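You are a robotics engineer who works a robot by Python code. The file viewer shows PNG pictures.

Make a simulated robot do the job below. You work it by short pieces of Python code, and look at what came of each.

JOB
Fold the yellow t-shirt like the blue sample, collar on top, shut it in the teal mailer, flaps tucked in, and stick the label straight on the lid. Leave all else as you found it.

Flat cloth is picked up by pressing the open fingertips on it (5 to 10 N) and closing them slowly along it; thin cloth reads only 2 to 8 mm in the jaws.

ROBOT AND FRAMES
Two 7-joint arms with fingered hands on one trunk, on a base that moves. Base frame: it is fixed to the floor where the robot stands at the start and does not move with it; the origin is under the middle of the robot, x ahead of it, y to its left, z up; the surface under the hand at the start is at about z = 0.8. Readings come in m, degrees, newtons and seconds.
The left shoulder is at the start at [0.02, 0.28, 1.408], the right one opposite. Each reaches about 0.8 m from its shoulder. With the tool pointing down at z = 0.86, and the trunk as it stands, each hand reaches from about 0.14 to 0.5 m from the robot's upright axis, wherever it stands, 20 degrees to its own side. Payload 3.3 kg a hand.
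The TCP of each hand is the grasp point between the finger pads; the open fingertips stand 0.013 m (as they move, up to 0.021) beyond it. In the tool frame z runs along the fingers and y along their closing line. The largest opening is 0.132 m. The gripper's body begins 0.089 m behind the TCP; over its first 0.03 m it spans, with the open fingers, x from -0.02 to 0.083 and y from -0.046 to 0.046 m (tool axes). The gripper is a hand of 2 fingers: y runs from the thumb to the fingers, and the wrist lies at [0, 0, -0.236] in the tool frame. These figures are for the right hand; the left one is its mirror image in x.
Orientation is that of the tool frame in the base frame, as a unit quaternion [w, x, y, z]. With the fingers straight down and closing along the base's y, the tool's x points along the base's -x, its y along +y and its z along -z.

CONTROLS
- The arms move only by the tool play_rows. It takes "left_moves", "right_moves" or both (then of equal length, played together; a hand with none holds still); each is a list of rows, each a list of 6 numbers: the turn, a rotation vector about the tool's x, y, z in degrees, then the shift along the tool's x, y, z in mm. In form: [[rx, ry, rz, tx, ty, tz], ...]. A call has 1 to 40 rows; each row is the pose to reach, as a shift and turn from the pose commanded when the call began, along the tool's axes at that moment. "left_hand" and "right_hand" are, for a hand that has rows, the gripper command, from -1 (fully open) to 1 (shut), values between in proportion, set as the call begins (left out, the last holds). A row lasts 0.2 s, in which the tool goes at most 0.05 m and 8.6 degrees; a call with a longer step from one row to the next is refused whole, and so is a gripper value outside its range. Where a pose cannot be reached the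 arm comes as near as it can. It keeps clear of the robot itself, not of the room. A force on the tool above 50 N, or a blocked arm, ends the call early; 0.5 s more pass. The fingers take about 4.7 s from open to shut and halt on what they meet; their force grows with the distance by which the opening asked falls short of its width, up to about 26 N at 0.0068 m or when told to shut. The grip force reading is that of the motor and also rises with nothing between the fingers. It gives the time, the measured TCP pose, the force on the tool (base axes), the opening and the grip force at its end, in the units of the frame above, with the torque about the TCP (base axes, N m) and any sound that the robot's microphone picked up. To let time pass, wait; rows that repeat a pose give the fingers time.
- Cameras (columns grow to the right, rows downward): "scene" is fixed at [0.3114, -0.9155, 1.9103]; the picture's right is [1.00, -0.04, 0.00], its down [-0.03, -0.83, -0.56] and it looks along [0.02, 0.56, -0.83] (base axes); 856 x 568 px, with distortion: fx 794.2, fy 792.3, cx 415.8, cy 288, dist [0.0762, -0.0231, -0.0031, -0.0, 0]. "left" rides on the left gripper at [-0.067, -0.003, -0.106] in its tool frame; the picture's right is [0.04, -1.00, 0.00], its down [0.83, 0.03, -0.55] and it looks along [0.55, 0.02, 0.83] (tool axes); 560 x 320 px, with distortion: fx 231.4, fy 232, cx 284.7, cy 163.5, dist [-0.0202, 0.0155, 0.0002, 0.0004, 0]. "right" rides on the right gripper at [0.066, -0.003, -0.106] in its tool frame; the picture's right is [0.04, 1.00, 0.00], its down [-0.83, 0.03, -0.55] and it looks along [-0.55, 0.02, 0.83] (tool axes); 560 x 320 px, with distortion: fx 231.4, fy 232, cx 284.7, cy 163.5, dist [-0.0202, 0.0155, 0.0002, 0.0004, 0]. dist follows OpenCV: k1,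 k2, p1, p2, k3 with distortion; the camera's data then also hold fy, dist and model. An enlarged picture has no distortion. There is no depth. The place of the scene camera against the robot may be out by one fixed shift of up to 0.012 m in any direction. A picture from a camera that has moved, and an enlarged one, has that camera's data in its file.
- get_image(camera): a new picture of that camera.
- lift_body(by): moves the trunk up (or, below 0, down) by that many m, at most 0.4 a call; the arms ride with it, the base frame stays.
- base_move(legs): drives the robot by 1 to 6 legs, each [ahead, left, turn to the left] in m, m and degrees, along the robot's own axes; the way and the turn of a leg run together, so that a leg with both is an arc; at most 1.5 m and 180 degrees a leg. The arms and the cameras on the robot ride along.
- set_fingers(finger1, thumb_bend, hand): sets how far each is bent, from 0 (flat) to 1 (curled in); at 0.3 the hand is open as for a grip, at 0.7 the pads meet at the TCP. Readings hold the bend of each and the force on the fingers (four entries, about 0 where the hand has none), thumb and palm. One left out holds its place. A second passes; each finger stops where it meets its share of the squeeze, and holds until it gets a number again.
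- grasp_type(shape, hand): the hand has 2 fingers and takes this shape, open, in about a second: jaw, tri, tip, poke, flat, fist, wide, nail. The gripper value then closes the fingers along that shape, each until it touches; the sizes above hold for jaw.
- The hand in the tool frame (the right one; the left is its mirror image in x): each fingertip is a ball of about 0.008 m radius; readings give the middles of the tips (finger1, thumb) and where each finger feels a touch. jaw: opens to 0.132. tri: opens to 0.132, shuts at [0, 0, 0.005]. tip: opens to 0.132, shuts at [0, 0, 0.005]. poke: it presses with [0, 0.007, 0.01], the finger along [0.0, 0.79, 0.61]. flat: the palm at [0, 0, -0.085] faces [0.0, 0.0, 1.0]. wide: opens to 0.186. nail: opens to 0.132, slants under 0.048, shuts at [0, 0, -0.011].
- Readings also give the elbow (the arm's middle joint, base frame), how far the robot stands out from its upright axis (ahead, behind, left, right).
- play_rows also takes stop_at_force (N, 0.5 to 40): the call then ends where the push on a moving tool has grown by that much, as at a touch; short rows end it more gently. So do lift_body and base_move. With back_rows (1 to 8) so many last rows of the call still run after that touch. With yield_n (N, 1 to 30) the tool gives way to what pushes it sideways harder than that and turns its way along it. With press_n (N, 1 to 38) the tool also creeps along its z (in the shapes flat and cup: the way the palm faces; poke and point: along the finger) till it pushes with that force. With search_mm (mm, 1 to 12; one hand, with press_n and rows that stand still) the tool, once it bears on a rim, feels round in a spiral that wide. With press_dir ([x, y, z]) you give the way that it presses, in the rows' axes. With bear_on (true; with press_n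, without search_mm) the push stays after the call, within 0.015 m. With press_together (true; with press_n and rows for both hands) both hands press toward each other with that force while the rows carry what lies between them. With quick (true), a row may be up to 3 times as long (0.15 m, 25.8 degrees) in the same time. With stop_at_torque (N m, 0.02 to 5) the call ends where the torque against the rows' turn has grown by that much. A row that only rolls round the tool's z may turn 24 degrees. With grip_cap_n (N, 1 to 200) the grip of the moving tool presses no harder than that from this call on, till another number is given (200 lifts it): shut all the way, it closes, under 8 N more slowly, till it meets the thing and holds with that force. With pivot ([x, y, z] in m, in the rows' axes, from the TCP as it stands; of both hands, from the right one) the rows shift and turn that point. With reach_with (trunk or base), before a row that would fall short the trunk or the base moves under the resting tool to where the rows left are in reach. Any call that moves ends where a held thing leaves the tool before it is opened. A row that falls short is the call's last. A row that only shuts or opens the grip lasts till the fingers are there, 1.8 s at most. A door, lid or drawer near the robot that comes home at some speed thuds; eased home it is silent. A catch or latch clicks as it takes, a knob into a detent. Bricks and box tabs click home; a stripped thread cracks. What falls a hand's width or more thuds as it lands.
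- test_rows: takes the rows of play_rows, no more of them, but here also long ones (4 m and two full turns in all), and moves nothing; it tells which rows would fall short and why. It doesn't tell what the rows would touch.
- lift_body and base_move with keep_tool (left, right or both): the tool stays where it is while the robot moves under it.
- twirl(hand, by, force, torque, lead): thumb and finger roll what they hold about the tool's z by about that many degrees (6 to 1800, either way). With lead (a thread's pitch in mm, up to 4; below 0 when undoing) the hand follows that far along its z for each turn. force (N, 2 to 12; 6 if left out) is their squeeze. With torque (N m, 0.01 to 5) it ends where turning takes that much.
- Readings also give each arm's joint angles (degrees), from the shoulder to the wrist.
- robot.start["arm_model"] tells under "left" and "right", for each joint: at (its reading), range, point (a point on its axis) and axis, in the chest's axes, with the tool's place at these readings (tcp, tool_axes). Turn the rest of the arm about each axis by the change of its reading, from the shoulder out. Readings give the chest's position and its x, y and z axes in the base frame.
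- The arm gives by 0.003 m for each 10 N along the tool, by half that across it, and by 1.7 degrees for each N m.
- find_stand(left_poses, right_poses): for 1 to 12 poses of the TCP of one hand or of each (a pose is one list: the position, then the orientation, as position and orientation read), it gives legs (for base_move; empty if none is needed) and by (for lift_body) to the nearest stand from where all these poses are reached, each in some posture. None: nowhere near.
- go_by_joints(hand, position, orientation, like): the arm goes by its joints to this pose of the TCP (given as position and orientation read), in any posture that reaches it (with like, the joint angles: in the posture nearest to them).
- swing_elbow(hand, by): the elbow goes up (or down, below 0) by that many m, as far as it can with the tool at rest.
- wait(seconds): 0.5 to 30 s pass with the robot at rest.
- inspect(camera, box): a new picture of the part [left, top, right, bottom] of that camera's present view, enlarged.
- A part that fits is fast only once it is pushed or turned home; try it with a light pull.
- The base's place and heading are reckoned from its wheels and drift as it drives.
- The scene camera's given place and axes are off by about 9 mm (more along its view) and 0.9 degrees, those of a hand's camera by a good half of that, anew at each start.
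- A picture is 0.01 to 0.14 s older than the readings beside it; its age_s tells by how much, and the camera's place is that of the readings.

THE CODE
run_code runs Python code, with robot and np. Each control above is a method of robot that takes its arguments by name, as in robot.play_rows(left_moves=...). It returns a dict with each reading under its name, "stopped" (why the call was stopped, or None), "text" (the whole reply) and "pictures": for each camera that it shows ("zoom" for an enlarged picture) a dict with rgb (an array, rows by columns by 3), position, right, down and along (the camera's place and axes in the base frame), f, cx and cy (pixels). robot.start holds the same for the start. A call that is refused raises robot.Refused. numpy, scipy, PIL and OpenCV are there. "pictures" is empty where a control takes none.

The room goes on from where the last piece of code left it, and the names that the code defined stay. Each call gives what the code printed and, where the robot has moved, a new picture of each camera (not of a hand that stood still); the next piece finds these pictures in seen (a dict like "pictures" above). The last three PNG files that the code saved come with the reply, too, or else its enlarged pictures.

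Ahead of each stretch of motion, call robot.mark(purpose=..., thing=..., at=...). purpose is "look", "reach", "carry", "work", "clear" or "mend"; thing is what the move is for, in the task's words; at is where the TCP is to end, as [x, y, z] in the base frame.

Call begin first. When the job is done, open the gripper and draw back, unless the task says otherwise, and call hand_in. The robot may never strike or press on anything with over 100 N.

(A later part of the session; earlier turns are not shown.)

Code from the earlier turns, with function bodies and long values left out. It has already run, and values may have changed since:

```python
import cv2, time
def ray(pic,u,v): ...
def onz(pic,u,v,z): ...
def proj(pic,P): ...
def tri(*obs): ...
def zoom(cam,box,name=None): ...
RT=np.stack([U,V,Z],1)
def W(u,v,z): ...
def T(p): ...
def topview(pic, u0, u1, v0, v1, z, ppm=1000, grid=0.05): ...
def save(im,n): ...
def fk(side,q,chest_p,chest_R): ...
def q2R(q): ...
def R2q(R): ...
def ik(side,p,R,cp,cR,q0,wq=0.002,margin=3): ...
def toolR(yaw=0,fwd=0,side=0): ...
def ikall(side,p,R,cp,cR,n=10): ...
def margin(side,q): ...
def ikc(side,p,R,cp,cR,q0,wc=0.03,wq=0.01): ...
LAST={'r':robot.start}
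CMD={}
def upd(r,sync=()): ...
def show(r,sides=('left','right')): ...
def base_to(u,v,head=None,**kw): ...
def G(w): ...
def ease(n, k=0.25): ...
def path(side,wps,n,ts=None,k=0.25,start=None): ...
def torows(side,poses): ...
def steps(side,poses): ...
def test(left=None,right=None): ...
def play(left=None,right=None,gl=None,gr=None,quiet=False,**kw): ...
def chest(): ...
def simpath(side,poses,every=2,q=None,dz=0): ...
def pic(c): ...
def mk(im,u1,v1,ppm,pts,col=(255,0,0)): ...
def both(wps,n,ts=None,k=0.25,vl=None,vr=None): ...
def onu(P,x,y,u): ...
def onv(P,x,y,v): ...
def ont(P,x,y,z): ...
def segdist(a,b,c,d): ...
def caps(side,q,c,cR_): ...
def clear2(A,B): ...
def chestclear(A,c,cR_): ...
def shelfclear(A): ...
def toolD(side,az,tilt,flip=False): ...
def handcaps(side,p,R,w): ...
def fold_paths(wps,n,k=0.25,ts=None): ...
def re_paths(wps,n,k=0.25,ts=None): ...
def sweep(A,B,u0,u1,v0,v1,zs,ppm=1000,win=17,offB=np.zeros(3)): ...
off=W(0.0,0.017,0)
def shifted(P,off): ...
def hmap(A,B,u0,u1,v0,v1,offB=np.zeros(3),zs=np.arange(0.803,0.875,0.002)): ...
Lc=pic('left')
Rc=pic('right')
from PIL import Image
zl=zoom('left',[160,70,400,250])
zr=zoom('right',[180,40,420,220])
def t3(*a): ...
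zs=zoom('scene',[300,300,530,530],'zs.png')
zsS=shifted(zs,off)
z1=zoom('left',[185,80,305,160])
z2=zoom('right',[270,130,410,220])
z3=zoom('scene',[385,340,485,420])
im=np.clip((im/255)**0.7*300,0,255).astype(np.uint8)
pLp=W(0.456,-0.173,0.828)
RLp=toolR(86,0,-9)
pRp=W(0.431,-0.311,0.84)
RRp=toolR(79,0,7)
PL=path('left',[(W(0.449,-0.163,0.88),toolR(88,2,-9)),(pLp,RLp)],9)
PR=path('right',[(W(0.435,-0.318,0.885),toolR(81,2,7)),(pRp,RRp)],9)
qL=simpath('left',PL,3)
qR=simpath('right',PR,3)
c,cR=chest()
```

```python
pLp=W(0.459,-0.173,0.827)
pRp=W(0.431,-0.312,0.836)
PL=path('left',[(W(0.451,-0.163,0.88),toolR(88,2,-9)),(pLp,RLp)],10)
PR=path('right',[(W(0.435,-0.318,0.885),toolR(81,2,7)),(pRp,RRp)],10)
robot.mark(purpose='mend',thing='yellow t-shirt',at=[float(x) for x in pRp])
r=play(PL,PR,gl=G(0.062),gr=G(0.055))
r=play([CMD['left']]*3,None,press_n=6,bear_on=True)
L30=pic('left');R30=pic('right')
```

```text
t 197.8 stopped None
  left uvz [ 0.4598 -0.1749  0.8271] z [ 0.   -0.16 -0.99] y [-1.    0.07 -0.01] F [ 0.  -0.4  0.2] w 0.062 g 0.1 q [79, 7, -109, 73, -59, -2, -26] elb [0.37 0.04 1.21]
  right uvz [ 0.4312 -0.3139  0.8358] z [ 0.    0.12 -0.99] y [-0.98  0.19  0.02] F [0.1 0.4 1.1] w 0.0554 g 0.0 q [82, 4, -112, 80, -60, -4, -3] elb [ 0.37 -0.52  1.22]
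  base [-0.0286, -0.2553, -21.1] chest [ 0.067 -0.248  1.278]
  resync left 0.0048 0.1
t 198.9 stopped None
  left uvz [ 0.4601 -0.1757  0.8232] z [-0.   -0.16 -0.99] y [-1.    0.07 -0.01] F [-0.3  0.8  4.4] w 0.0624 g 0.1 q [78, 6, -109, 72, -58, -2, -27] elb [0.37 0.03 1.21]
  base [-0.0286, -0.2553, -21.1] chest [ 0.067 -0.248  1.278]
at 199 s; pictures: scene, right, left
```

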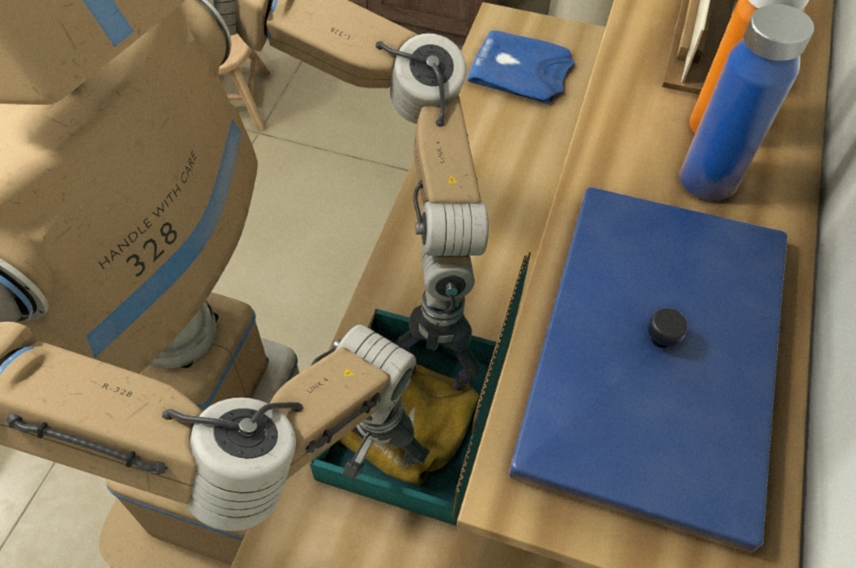

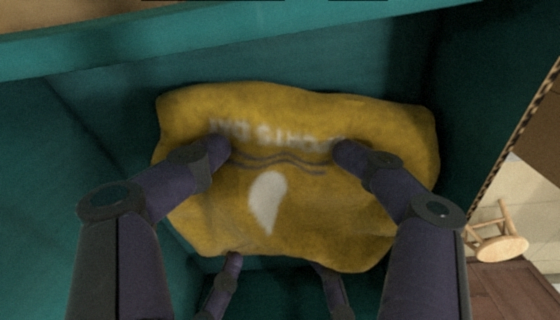

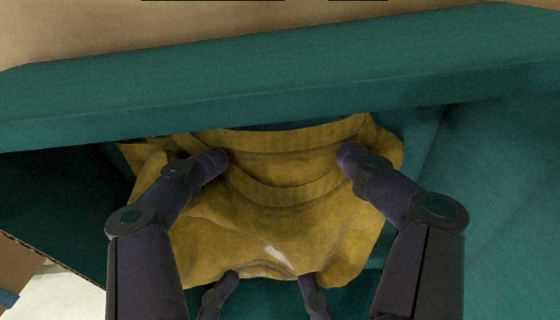

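```python
p0,R0=CMD['right']
pe=W(0.457,-0.334,T(p0)[2])
PR=[CMD['right']]*3+path('right',[(pe,toolR(90,0,7))],9)
robot.mark(purpose='mend',thing='yellow t-shirt',at=[float(x) for x in pe])
r=play(None,PR,press_n=3.5)
show(r,('left',))
L31=pic('left');R31=pic('right');S31=pic('scene')
zs=zoom('scene',[300,300,530,530],'zs.png')
im=np.vstack([L31['rgb'],R31['rgb']])
save(np.array(Image.fromarray(im).resize((1120,1280),Image.LANCZOS)),'hands.png')
```

```text
resync right 0.0071 0.1
t 201.9 stopped None
  right uvz [ 0.4569 -0.3349  0.829 ] z [ 0.    0.12 -0.99] y [-1. -0. -0.] F [-0.2  0.9  0.8] w 0.0554 g 0.1 q [83, 5, -115, 75, -56, 1, -19] elb [ 0.37 -0.53  1.23]
  base [-0.0286, -0.2553, -21.1] chest [ 0.067 -0.248  1.278]
t 201.9 stopped None
  left uvz [ 0.4597 -0.1758  0.8231] z [-0.   -0.16 -0.99] y [-1.    0.07 -0.01] F [0.1 1.1 6.6] w 0.0616 g 0.1 q [78, 6, -109, 72, -59, -2, -27] elb [0.37 0.03 1.21]
  base [-0.0286, -0.2553, -21.1] chest [ 0.067 -0.248  1.278]
at 203 s; pictures: scene, right, zs.png, hands.png
```

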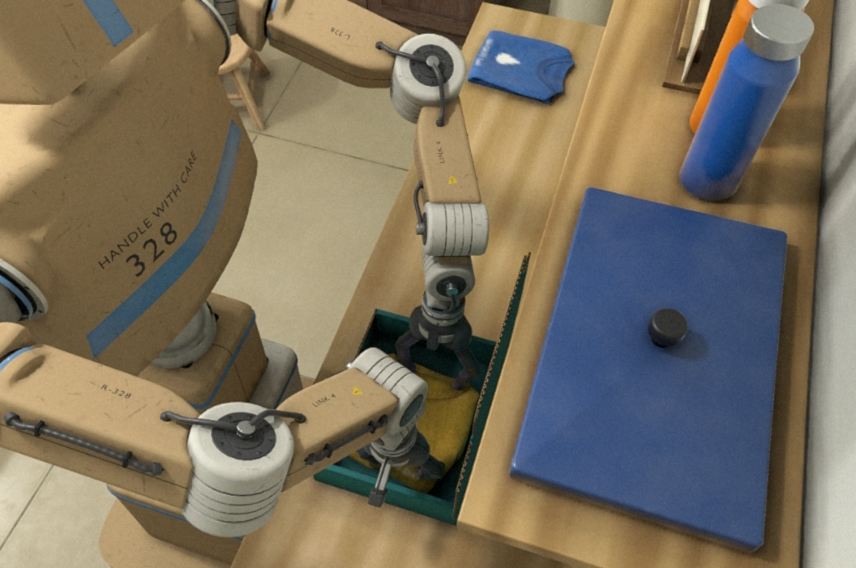

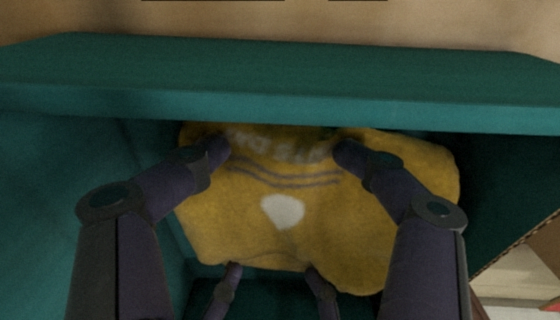

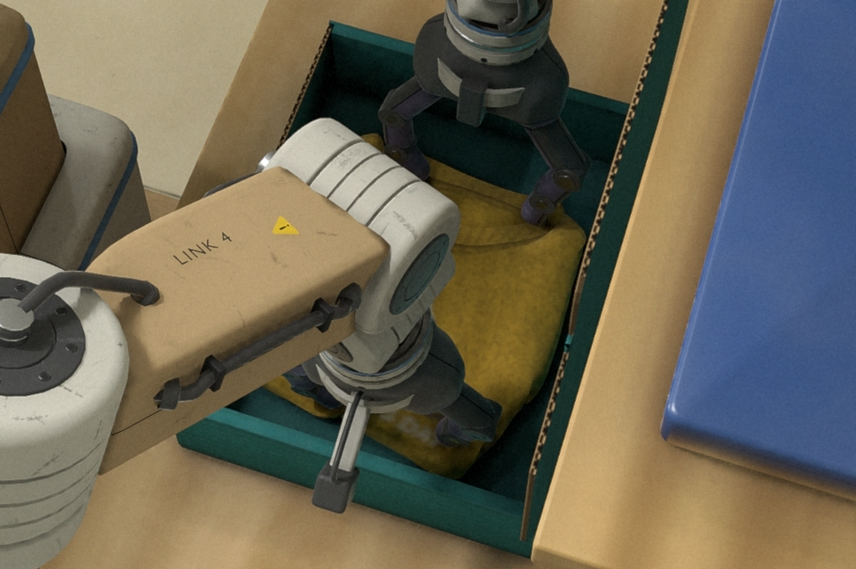

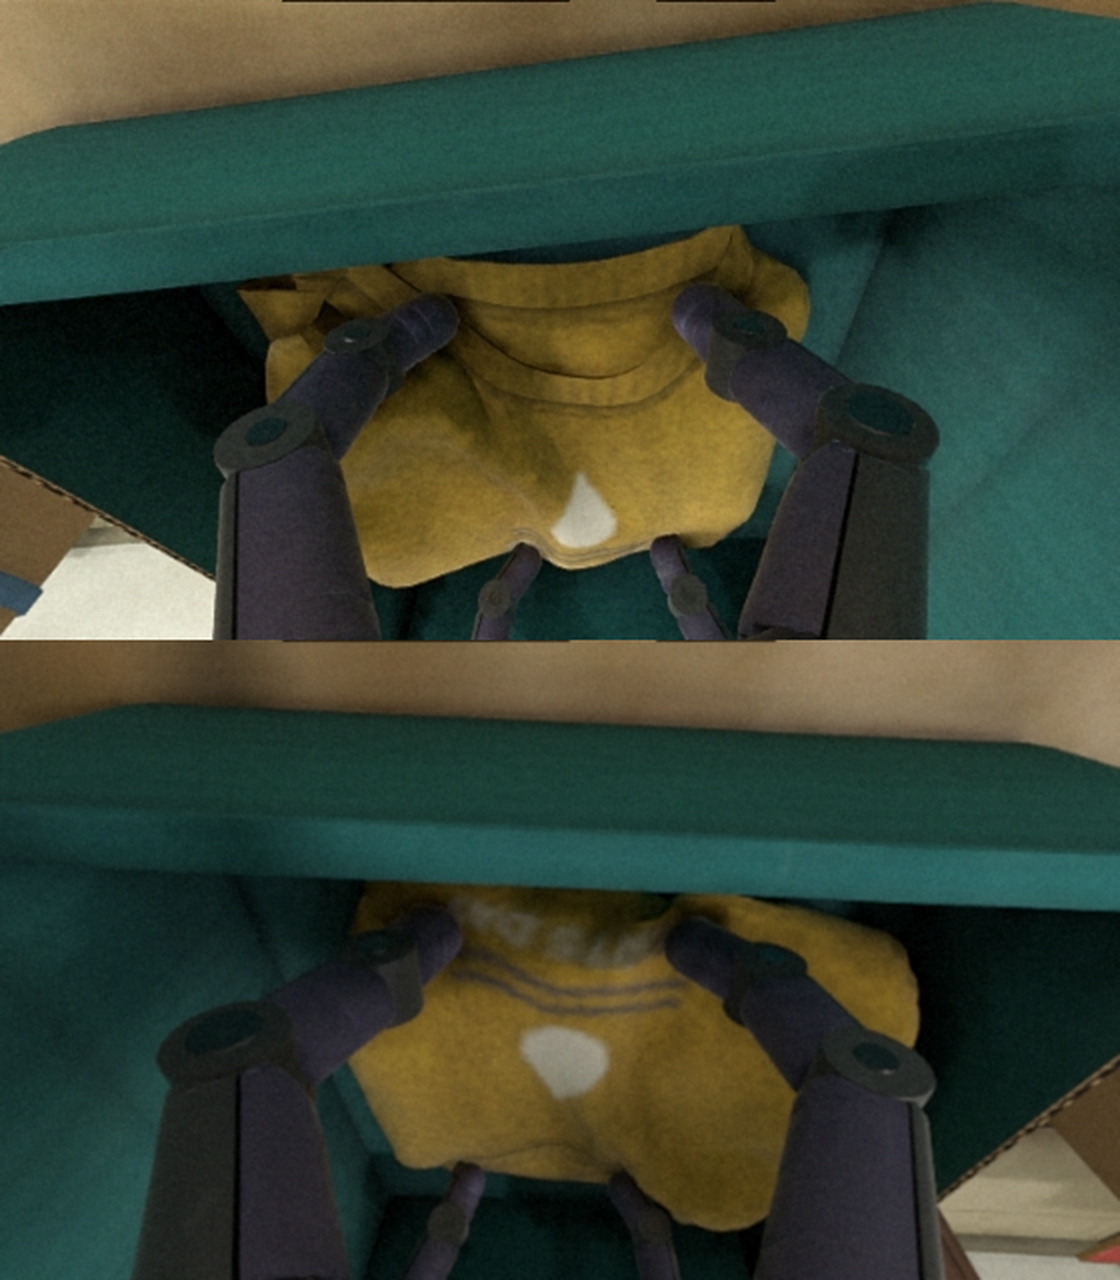

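```python
def bright(im,k=2): 
    im=np.clip((im.astype(float)/255)**0.7*300,0,255).astype(np.uint8)
    return cv2.resize(im,None,fx=k,fy=k,interpolation=cv2.INTER_CUBIC)
zl=zoom('left',[90,100,430,310]); zr=zoom('right',[150,100,490,310])
save(np.vstack([bright(zl['rgb']),bright(zr['rgb'])]),'z.png');print(zl['rgb'].shape,zr['rgb'].shape)
a=topview(L31,0.32,0.6,-0.41,-0.09,0.825,ppm=1800,grid=0.02)
b=topview(R31,0.32,0.6,-0.41,-0.09,0.825,ppm=1800,grid=0.02)
save(np.hstack([a,b]),'tv.png')
print(LAST['r']['right_finger forces'],LAST['r']['left_finger forces'])
```

```text
(318, 560, 3) (318, 560, 3)
[0.1, 0.1, 0.0, 0.0, 0.0, 0.1] [0.1, 0.0, 0.1, 0.1, 0.0, 0.0]
at 207 s; pictures: z.png, tv.png
```

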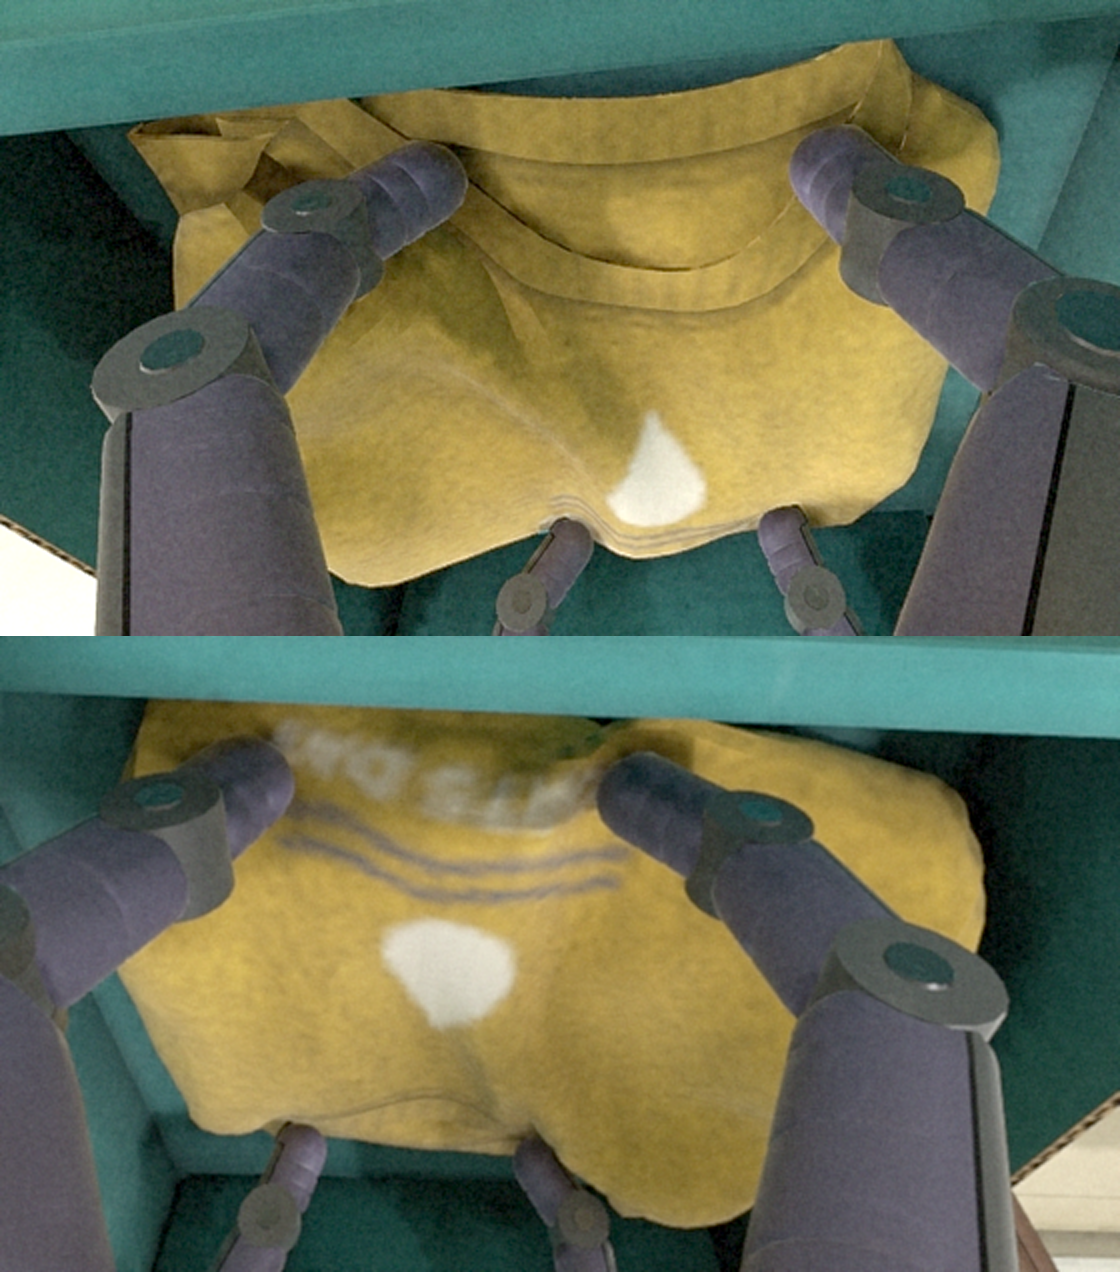

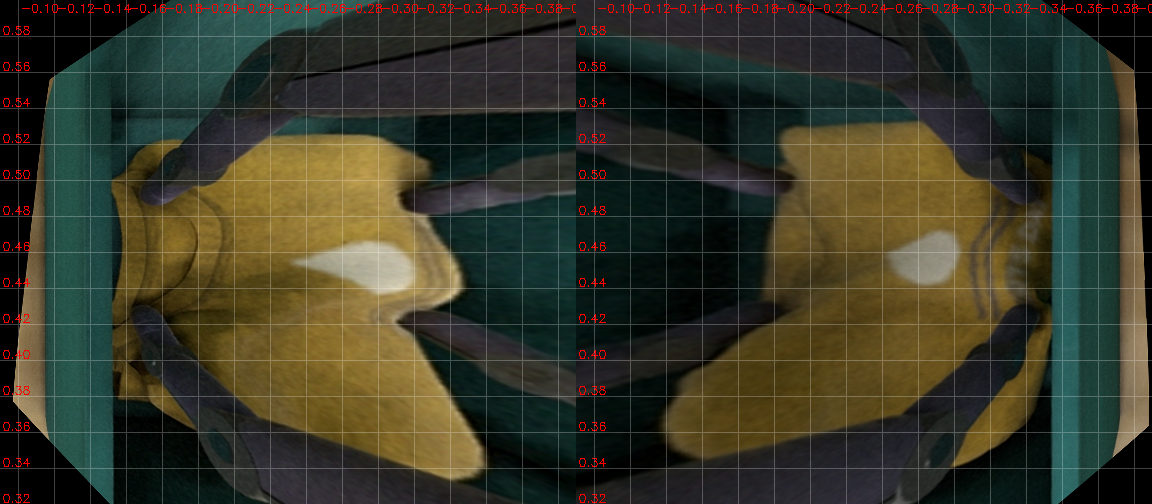

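```python
def boxdist(P,lo,hi): return np.linalg.norm(np.maximum(np.maximum(np.array(lo)-P,P-np.array(hi)),0),axis=1)
WALLS={'front':((0.344,-0.385,0.8),(0.349,-0.114,0.866)),'right':((0.344,-0.385,0.8),(0.563,-0.373,0.866)),'left':((0.344,-0.125,0.8),(0.563,-0.114,0.866)),'lid':((0.553,-0.43,0.8),(0.566,-0.07,1.135))}
def wallclear(A,walls=None):
    best=(9,)
    for k,a in A.items():
        P=(a[0]+(a[1]-a[0])*np.linspace(0,1,15)[:,None])@RT
        for n,(lo,hi) in (walls or WALLS).items():
            best=min(best,(round(float(boxdist(P,lo,hi).min()-a[2]),4),k,n))
    return best
c,cR=chest()
qL=np.array(LAST['r']['left_joint angles'])
for fw in(-12,-16,-20):
  for u,v in((0.395,-0.289),(0.405,-0.324)):
    p=W(u,v,0.826);R=toolR(90,fw,7)
    q,e,a=ikc('right',p,R,c,cR,np.array(LAST['r']['right_joint angles']))
    A=caps('right',q,c,cR);A={k:x for k,x in A.items() if k in('w6','fa','w7')}
    print(fw,u,v,wallclear(handcaps('right',p,R,0.002)),wallclear(A),clear2(caps('left',qL,c,cR),caps('right',q,c,cR)),q.round(),round(e,4))
```

```text
-12 0.395 -0.289 (-0.0028, 'f2', 'front') (0.0538, 'w6', 'lid') (np.float64(0.07195462989438545), 'w6', 'w6') [  80.   -4. -115.   67.  -60.   13.  -18.] 0.0
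-12 0.405 -0.324 (0.0047, 'f3', 'front') (0.0438, 'w6', 'lid') (np.float64(0.10642460409889784), 'w6', 'w6') [  81.    1. -116.   70.  -59.   13.  -20.] 0.0
-16 0.395 -0.289 (0.001, 'f2', 'front') (0.0378, 'w6', 'lid') (np.float64(0.07079291663638715), 'w6', 'w6') [  80.   -7. -118.   59.  -60.   22.  -21.] 0.0
-16 0.405 -0.324 (0.0094, 'f3', 'front') (0.0278, 'w6', 'lid') (np.float64(0.10594192013374293), 'w6', 'w6') [  81.   -2. -119.   63.  -60.   22.  -24.] 0.0
-20 0.395 -0.289 (0.0048, 'f2', 'front') (0.0222, 'w6', 'lid') (np.float64(0.06842488596957219), 'w6', 'w6') [  79.  -11. -122.   49.  -62.   31.  -26.] 0.0
-20 0.405 -0.324 (0.0079, 'w6', 'lid') (0.0122, 'w6', 'lid') (np.float64(0.10344730102208369), 'w6', 'w6') [  81.   -6. -123.   54.  -61.   31.  -27.] 0.0
at 207 s; pictures: none, as the robot has not moved
```

```python
robot.mark(purpose='mend',thing='yellow t-shirt',at=[float(x) for x in W(0.398,-0.289,0.83)])
PR=path('right',[(W(0.455,-0.335,0.85),toolR(90,-2,7)),(W(0.44,-0.325,0.878),toolR(90,-8,7))],5)
r=play(None,PR)
L32=pic('left');R32=pic('right')
zl=zoom('left',[90,100,430,310]); zr=zoom('right',[130,40,470,250])
save(np.vstack([bright(zl['rgb']),bright(zr['rgb'])]),'z.png')
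a=topview(L32,0.32,0.6,-0.41,-0.09,0.825,ppm=1800,grid=0.02)
b=topview(R32,0.32,0.6,-0.41,-0.09,0.825,ppm=1800,grid=0.02)
save(np.hstack([a,b]),'tv.png')
```

```text
t 208.9 stopped None
  right uvz [ 0.4404 -0.3249  0.8776] z [-0.14  0.12 -0.98] y [-0.99 -0.01  0.14] F [0.1 0.7 0.2] w 0.0554 g 0.0 q [88, 3, -112, 73, -64, 13, -19] elb [ 0.37 -0.52  1.25]
  base [-0.0286, -0.2553, -21.1] chest [ 0.067 -0.248  1.278]
at 209 s; pictures: scene, right, z.png, tv.png
```

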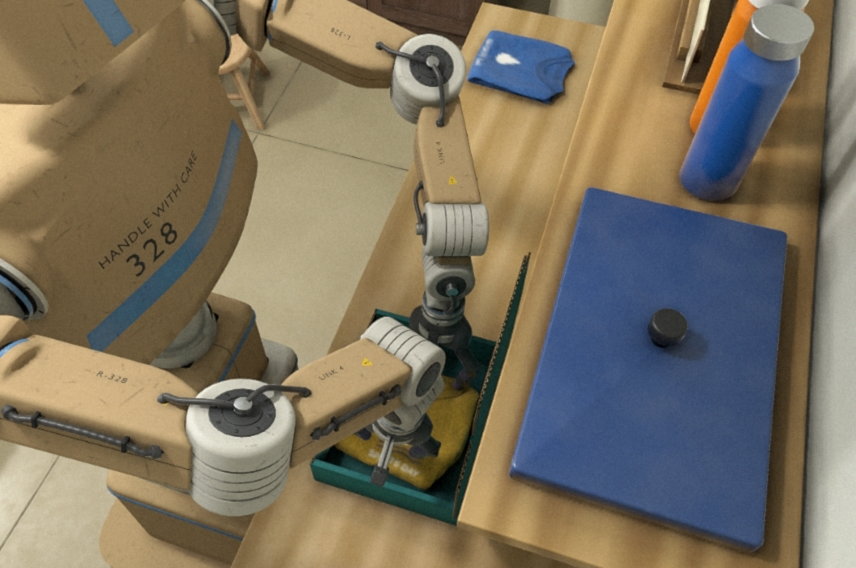

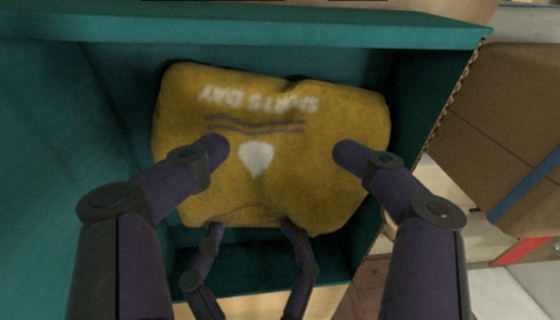

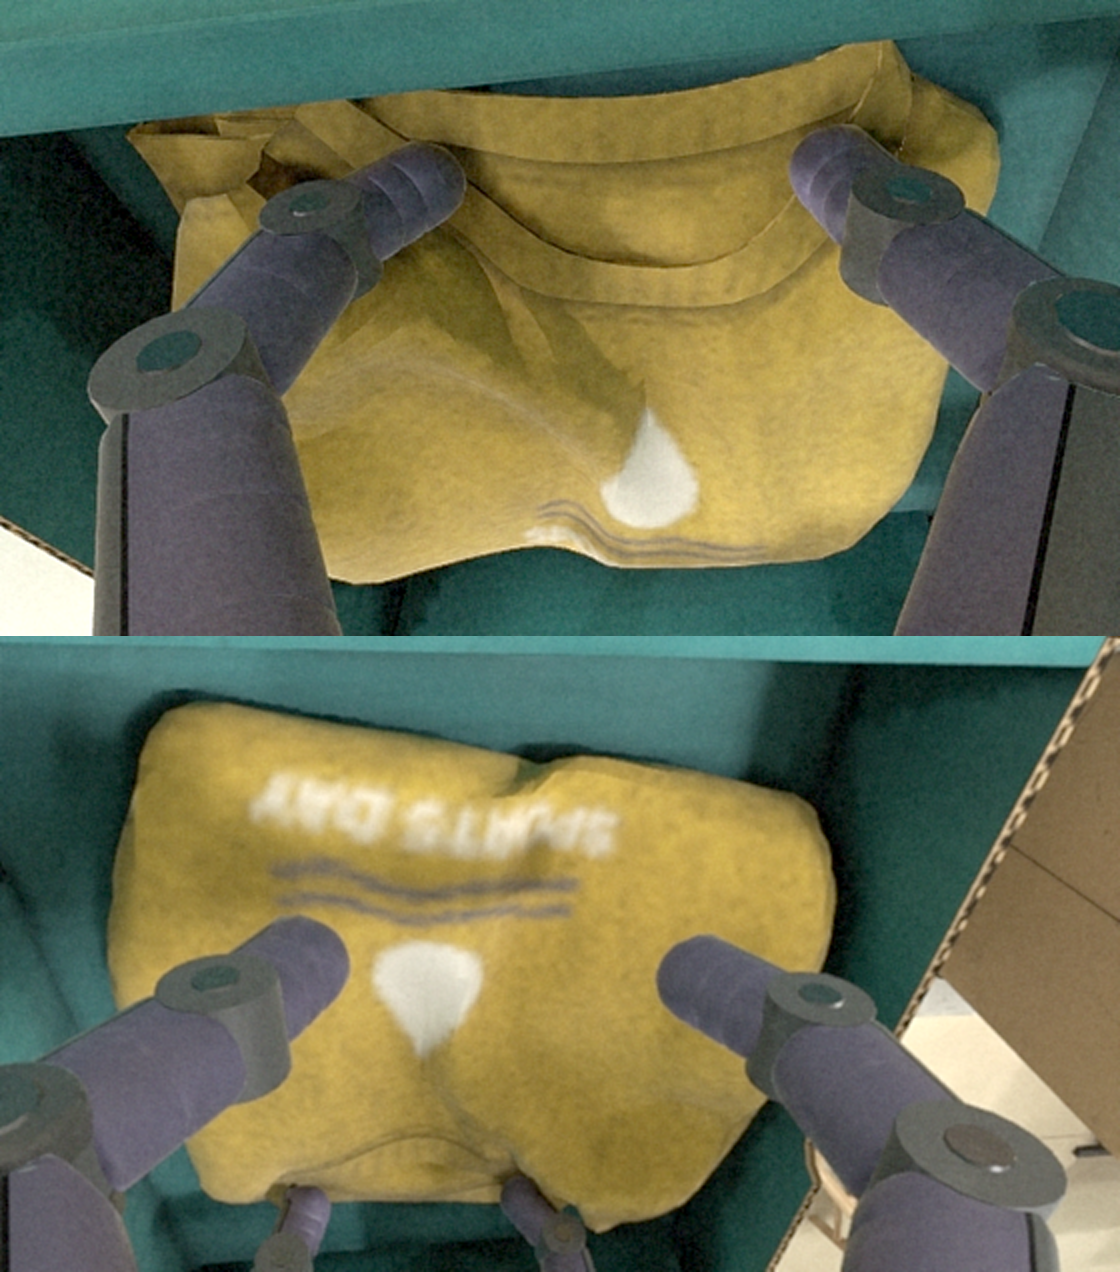

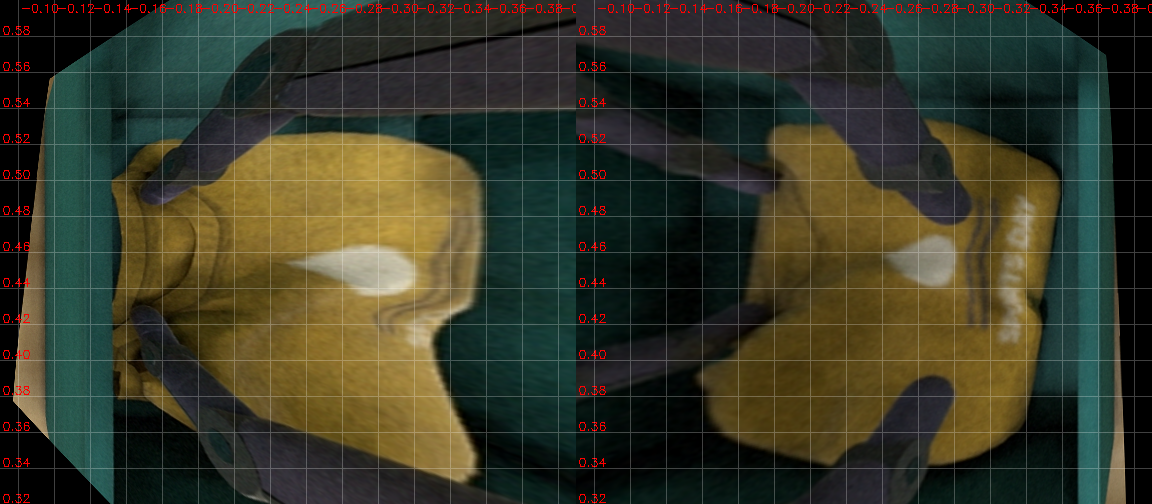

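```python
zs=zoom('scene',[455,15,590,115])
save(bright(topview(zs,0.28,0.56,0.44,0.70,0.822,ppm=2500,grid=0.02),1),'samp.png')
zs2=zoom('scene',[320,350,500,510]); save(bright(zs2['rgb'],1),'zs.png')
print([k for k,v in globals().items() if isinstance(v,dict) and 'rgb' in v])
```

```text
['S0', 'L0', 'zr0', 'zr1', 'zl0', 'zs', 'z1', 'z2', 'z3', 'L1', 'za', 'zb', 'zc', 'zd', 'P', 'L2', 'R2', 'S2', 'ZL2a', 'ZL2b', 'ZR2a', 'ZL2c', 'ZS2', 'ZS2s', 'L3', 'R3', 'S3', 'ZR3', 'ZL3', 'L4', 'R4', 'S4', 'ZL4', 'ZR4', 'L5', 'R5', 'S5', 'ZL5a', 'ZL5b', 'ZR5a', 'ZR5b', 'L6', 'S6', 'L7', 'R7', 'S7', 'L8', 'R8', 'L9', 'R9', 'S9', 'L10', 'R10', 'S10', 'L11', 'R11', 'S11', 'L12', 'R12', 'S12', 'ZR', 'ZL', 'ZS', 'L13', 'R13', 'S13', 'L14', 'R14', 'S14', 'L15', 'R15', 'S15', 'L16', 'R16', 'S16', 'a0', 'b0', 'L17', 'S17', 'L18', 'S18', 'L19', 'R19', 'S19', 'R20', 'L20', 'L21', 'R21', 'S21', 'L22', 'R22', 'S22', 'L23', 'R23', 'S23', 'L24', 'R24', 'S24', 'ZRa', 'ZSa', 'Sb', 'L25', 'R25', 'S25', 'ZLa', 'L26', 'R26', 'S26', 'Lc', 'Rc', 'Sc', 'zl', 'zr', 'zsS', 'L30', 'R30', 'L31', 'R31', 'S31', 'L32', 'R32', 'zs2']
at 209 s; pictures: samp.png, zs.png
```

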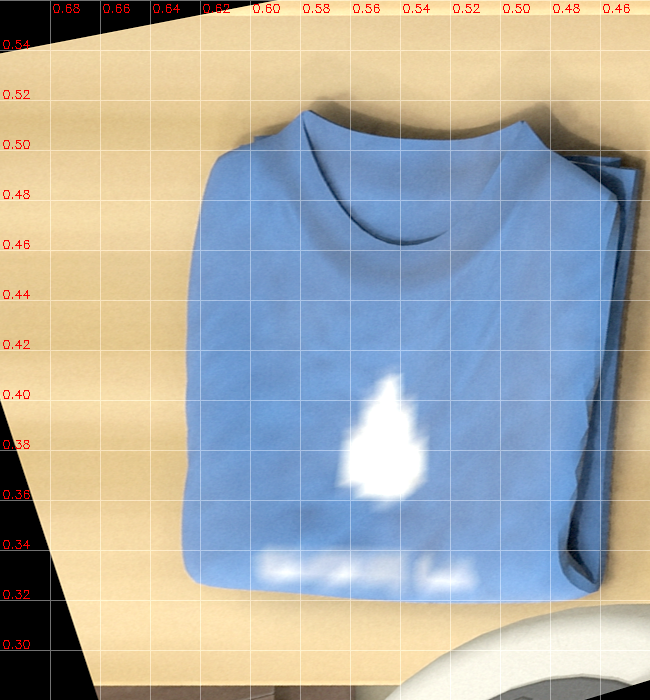

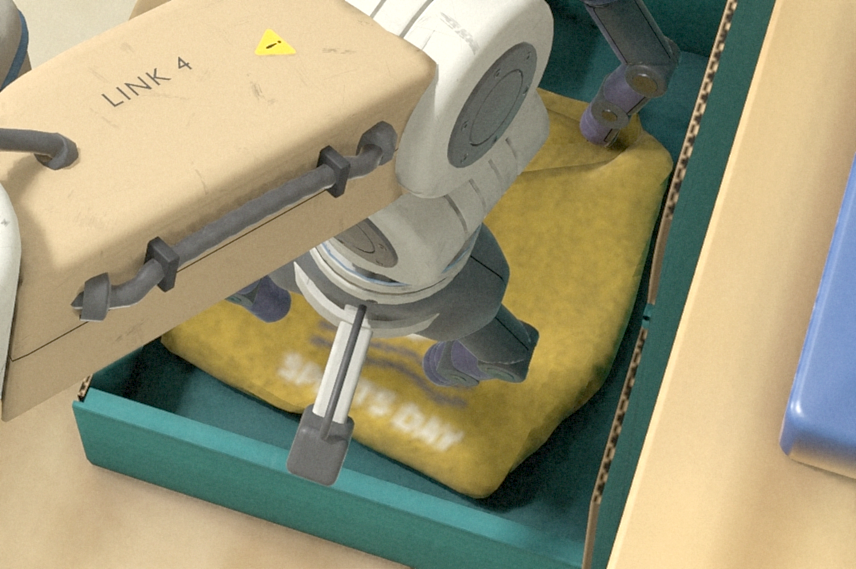

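```python
pRp=W(0.432,-0.307,0.834)
robot.mark(purpose='mend',thing='yellow t-shirt',at=[float(x) for x in pRp])
PR=path('right',[(W(0.434,-0.310,0.858),toolR(84,-2,7)),(pRp,toolR(82,0,7))],5)
r=play(None,PR)
r=play(None,[CMD['right']]*4,press_n=8,bear_on=True)
p0,R0=CMD['left']
pe=W(0.461,-0.157,T(p0)[2])
robot.mark(purpose='mend',thing='yellow t-shirt',at=[float(x) for x in pe])
PL=[CMD['left']]+path('left',[(pe,toolR(80,0,-9))],7)
r=play(PL,None,press_n=3)
show(r,('right',))
L33=pic('left');R33=pic('right')
zl=zoom('left',[90,100,430,310]); zr=zoom('right',[130,70,470,280])
save(np.vstack([bright(zl['rgb']),bright(zr['rgb'])]),'z.png')
zs2=zoom('scene',[300,300,530,530]); save(bright(zs2['rgb'],1),'zs.png')
```

```text
t 210.7 stopped None
  right uvz [ 0.4322 -0.3066  0.8334] z [-0.    0.12 -0.99] y [-0.99  0.14  0.02] F [0.  0.4 1.1] w 0.0558 g 0.1 q [81, 2, -112, 78, -60, -3, -7] elb [ 0.37 -0.52  1.22]
  base [-0.0286, -0.2553, -21.1] chest [ 0.067 -0.248  1.278]
  resync right 0.0054 0.2
t 211.9 stopped None
  right uvz [ 0.4322 -0.3059  0.8287] z [-0.    0.12 -0.99] y [-0.99  0.14  0.02] F [ 0.4 -0.4  2.7] w 0.055 g 0.0 q [80, 2, -112, 77, -59, -3, -7] elb [ 0.37 -0.51  1.22]
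  base [-0.0286, -0.2553, -21.1] chest [ 0.067 -0.248  1.278]
  resync left 0.0028 0.4
t 214.2 stopped None
  left uvz [ 0.4607 -0.1568  0.8204] z [ 0.   -0.15 -0.99] y [-0.98  0.17 -0.03] F [-0.1 -0.4  0.3] w 0.0624 g 0.0 q [79, 9, -111, 74, -57, -2, -34] elb [0.37 0.05 1.21]
  base [-0.0286, -0.2553, -21.1] chest [ 0.067 -0.249  1.278]
t 214.2 stopped None
  right uvz [ 0.4327 -0.3059  0.8261] z [ 0.01  0.12 -0.99] y [-0.99  0.14  0.01] F [-0.7 -0.9  6.9] w 0.055 g 0.1 q [80, 2, -112, 76, -59, -4, -7] elb [ 0.37 -0.51  1.22]
  base [-0.0286, -0.2553, -21.1] chest [ 0.067 -0.249  1.278]
at 214 s; pictures: scene, right, left, z.png, zs.png
```

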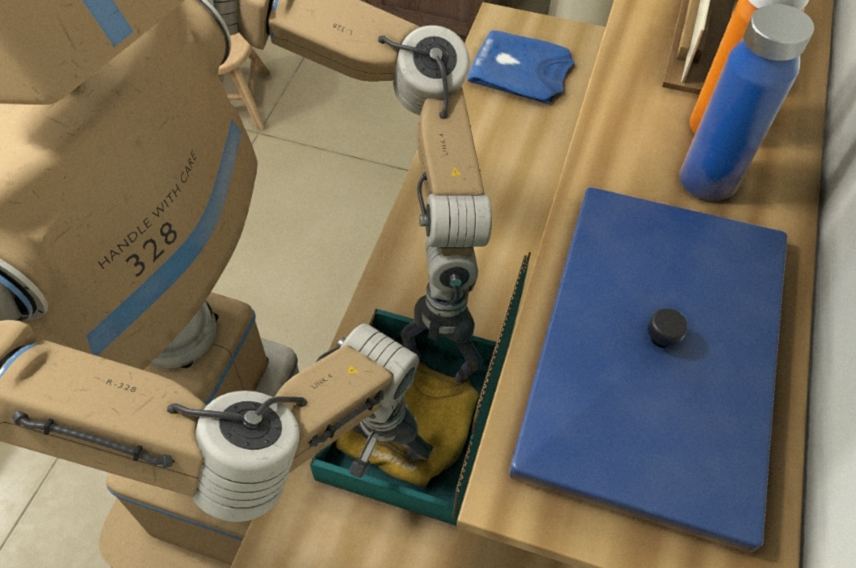

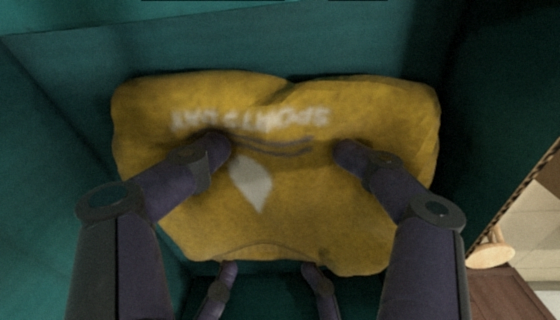

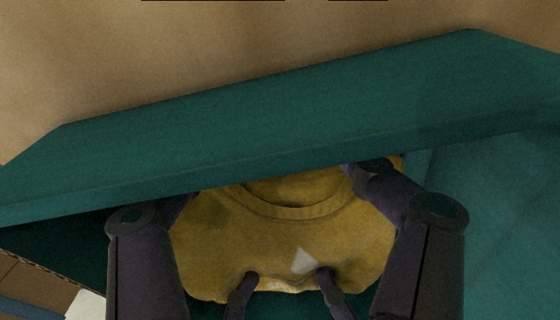

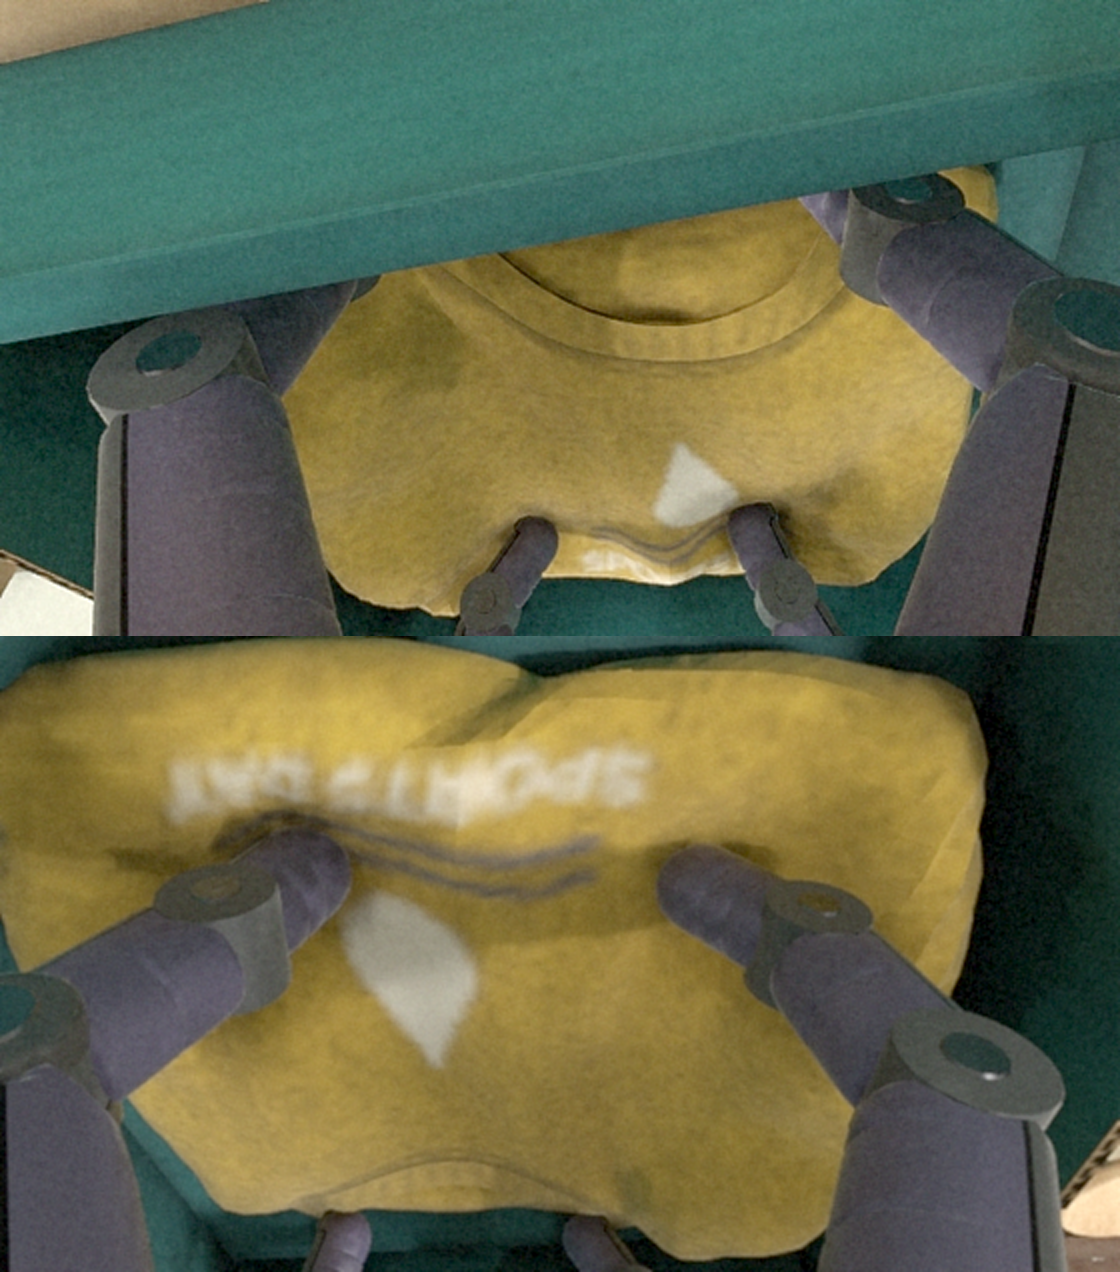

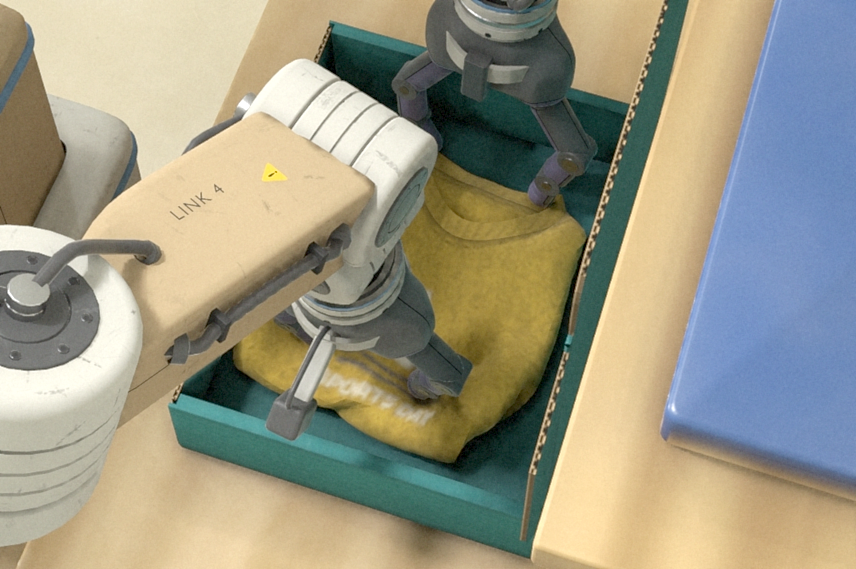

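```python
pe=W(0.445,-0.135,0.93)
robot.mark(purpose='clear',thing='yellow t-shirt',at=[float(x) for x in pe])
PL=path('left',[(W(0.46,-0.155,0.86),toolR(82,0,-9)),(pe,toolR(90,2,-10))],7)
r=play(PL,None)
L34=pic('left')
zl=zoom('left',[150,60,410,260]);save(bright(zl['rgb']),'z.png')
a=topview(L34,0.32,0.6,-0.41,-0.09,0.82,ppm=1800,grid=0.02)
b=topview(pic('right'),0.32,0.6,-0.41,-0.09,0.825,ppm=1800,grid=0.02)
save(bright(np.hstack([a,b]),1),'tv.png')
```

```text
t 216.2 stopped None
  left uvz [ 0.4445 -0.1348  0.9302] z [ 0.03 -0.18 -0.98] y [-1.   -0.01 -0.03] F [-0.1 -0.5  0.1] w 0.0624 g 0.0 q [90, 21, -100, 99, -69, -2, -12] elb [0.37 0.11 1.27]
  base [-0.0286, -0.2553, -21.1] chest [ 0.067 -0.248  1.278]
at 216 s; pictures: scene, left, z.png, tv.png
```

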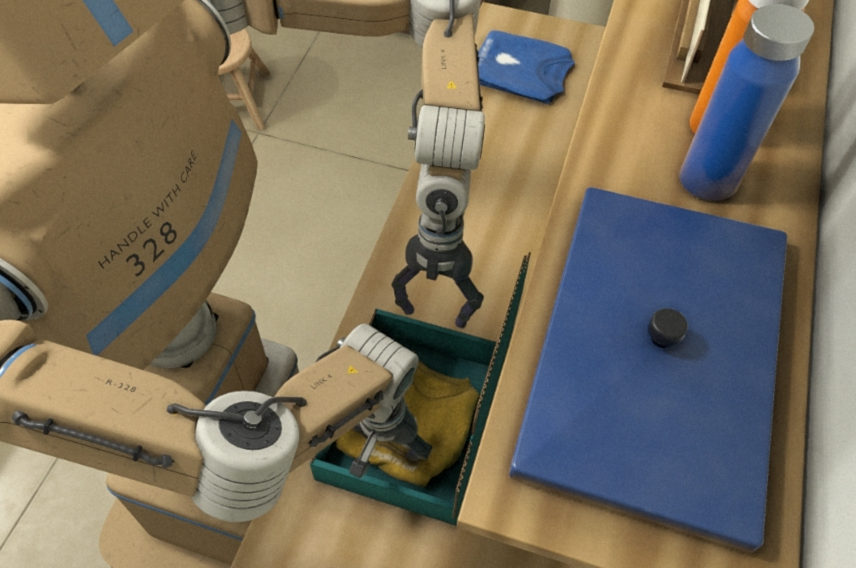

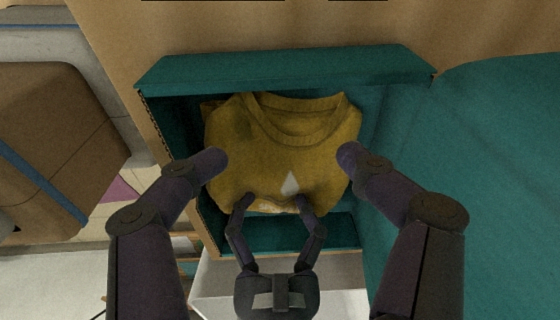

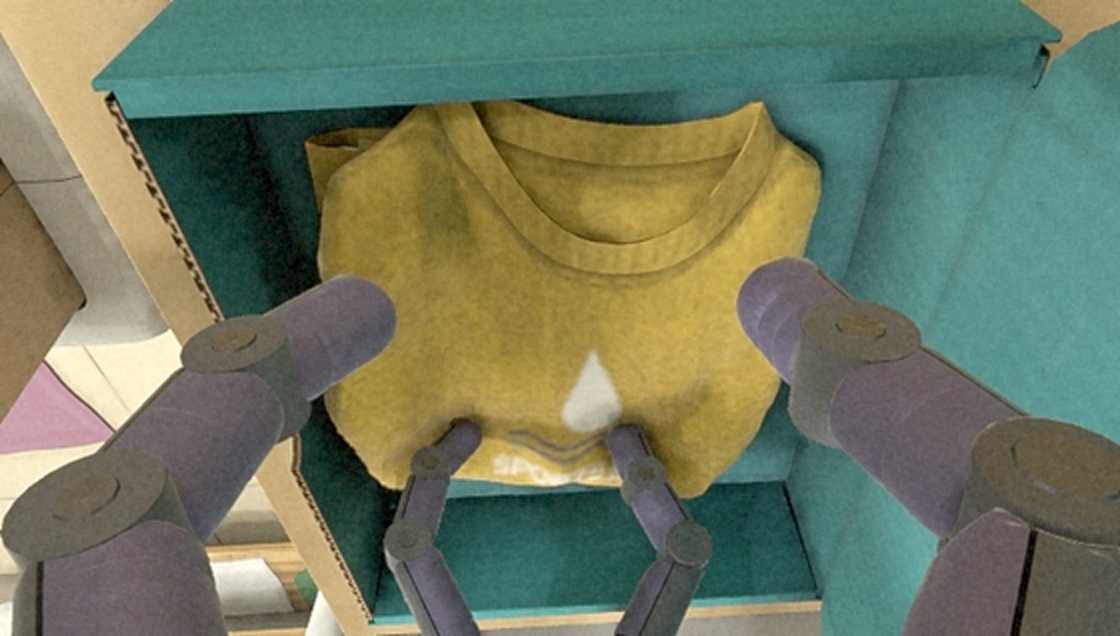

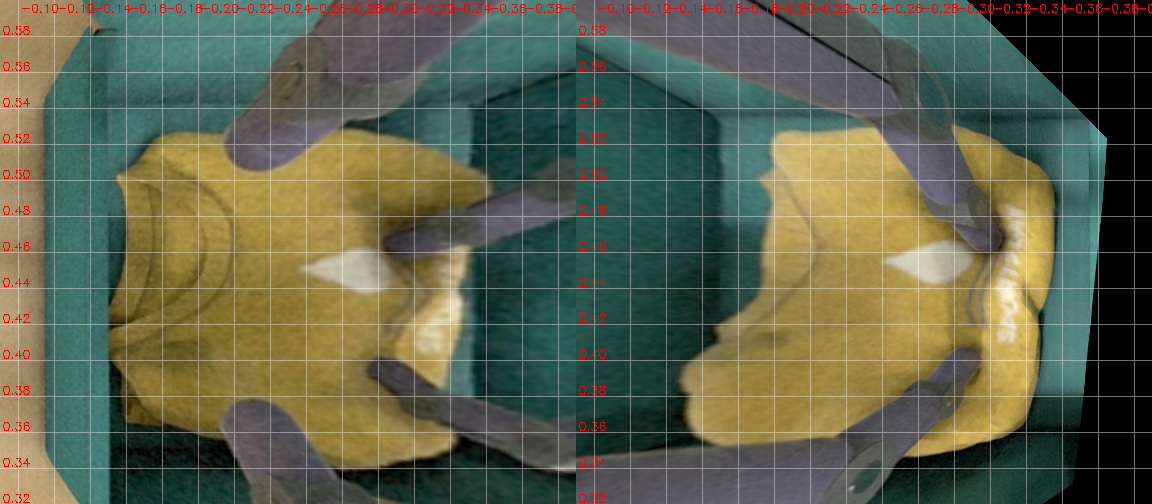

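```python
upd(LAST['r'],('right',))
p0,R0=CMD['right']
pe=W(0.457,-0.306,T(p0)[2])
robot.mark(purpose='carry',thing='yellow t-shirt',at=[float(x) for x in pe])
PR=path('right',[(pe,toolR(87,0,7))],8)
r=play(None,PR,press_n=6)
L35=pic('left')
zl=zoom('left',[150,60,410,260]);save(bright(zl['rgb']),'z.png')
a=topview(L35,0.32,0.6,-0.41,-0.09,0.82,ppm=1800,grid=0.02)
b=topview(pic('right'),0.32,0.6,-0.41,-0.09,0.825,ppm=1800,grid=0.02)
save(bright(np.hstack([a,b]),1),'tv.png')
```

```text
resync right 0.0017 0.2
t 218.3 stopped None
  right uvz [ 0.4559 -0.305   0.8255] z [ 0.    0.12 -0.99] y [-1.    0.05  0.01] F [-2.4 -0.2  7. ] w 0.055 g 0.1 q [81, -1, -114, 68, -58, 2, -16] elb [ 0.36 -0.5   1.22]
  base [-0.0286, -0.2553, -21.1] chest [ 0.066 -0.248  1.278]
at 218 s; pictures: scene, right, z.png, tv.png
```

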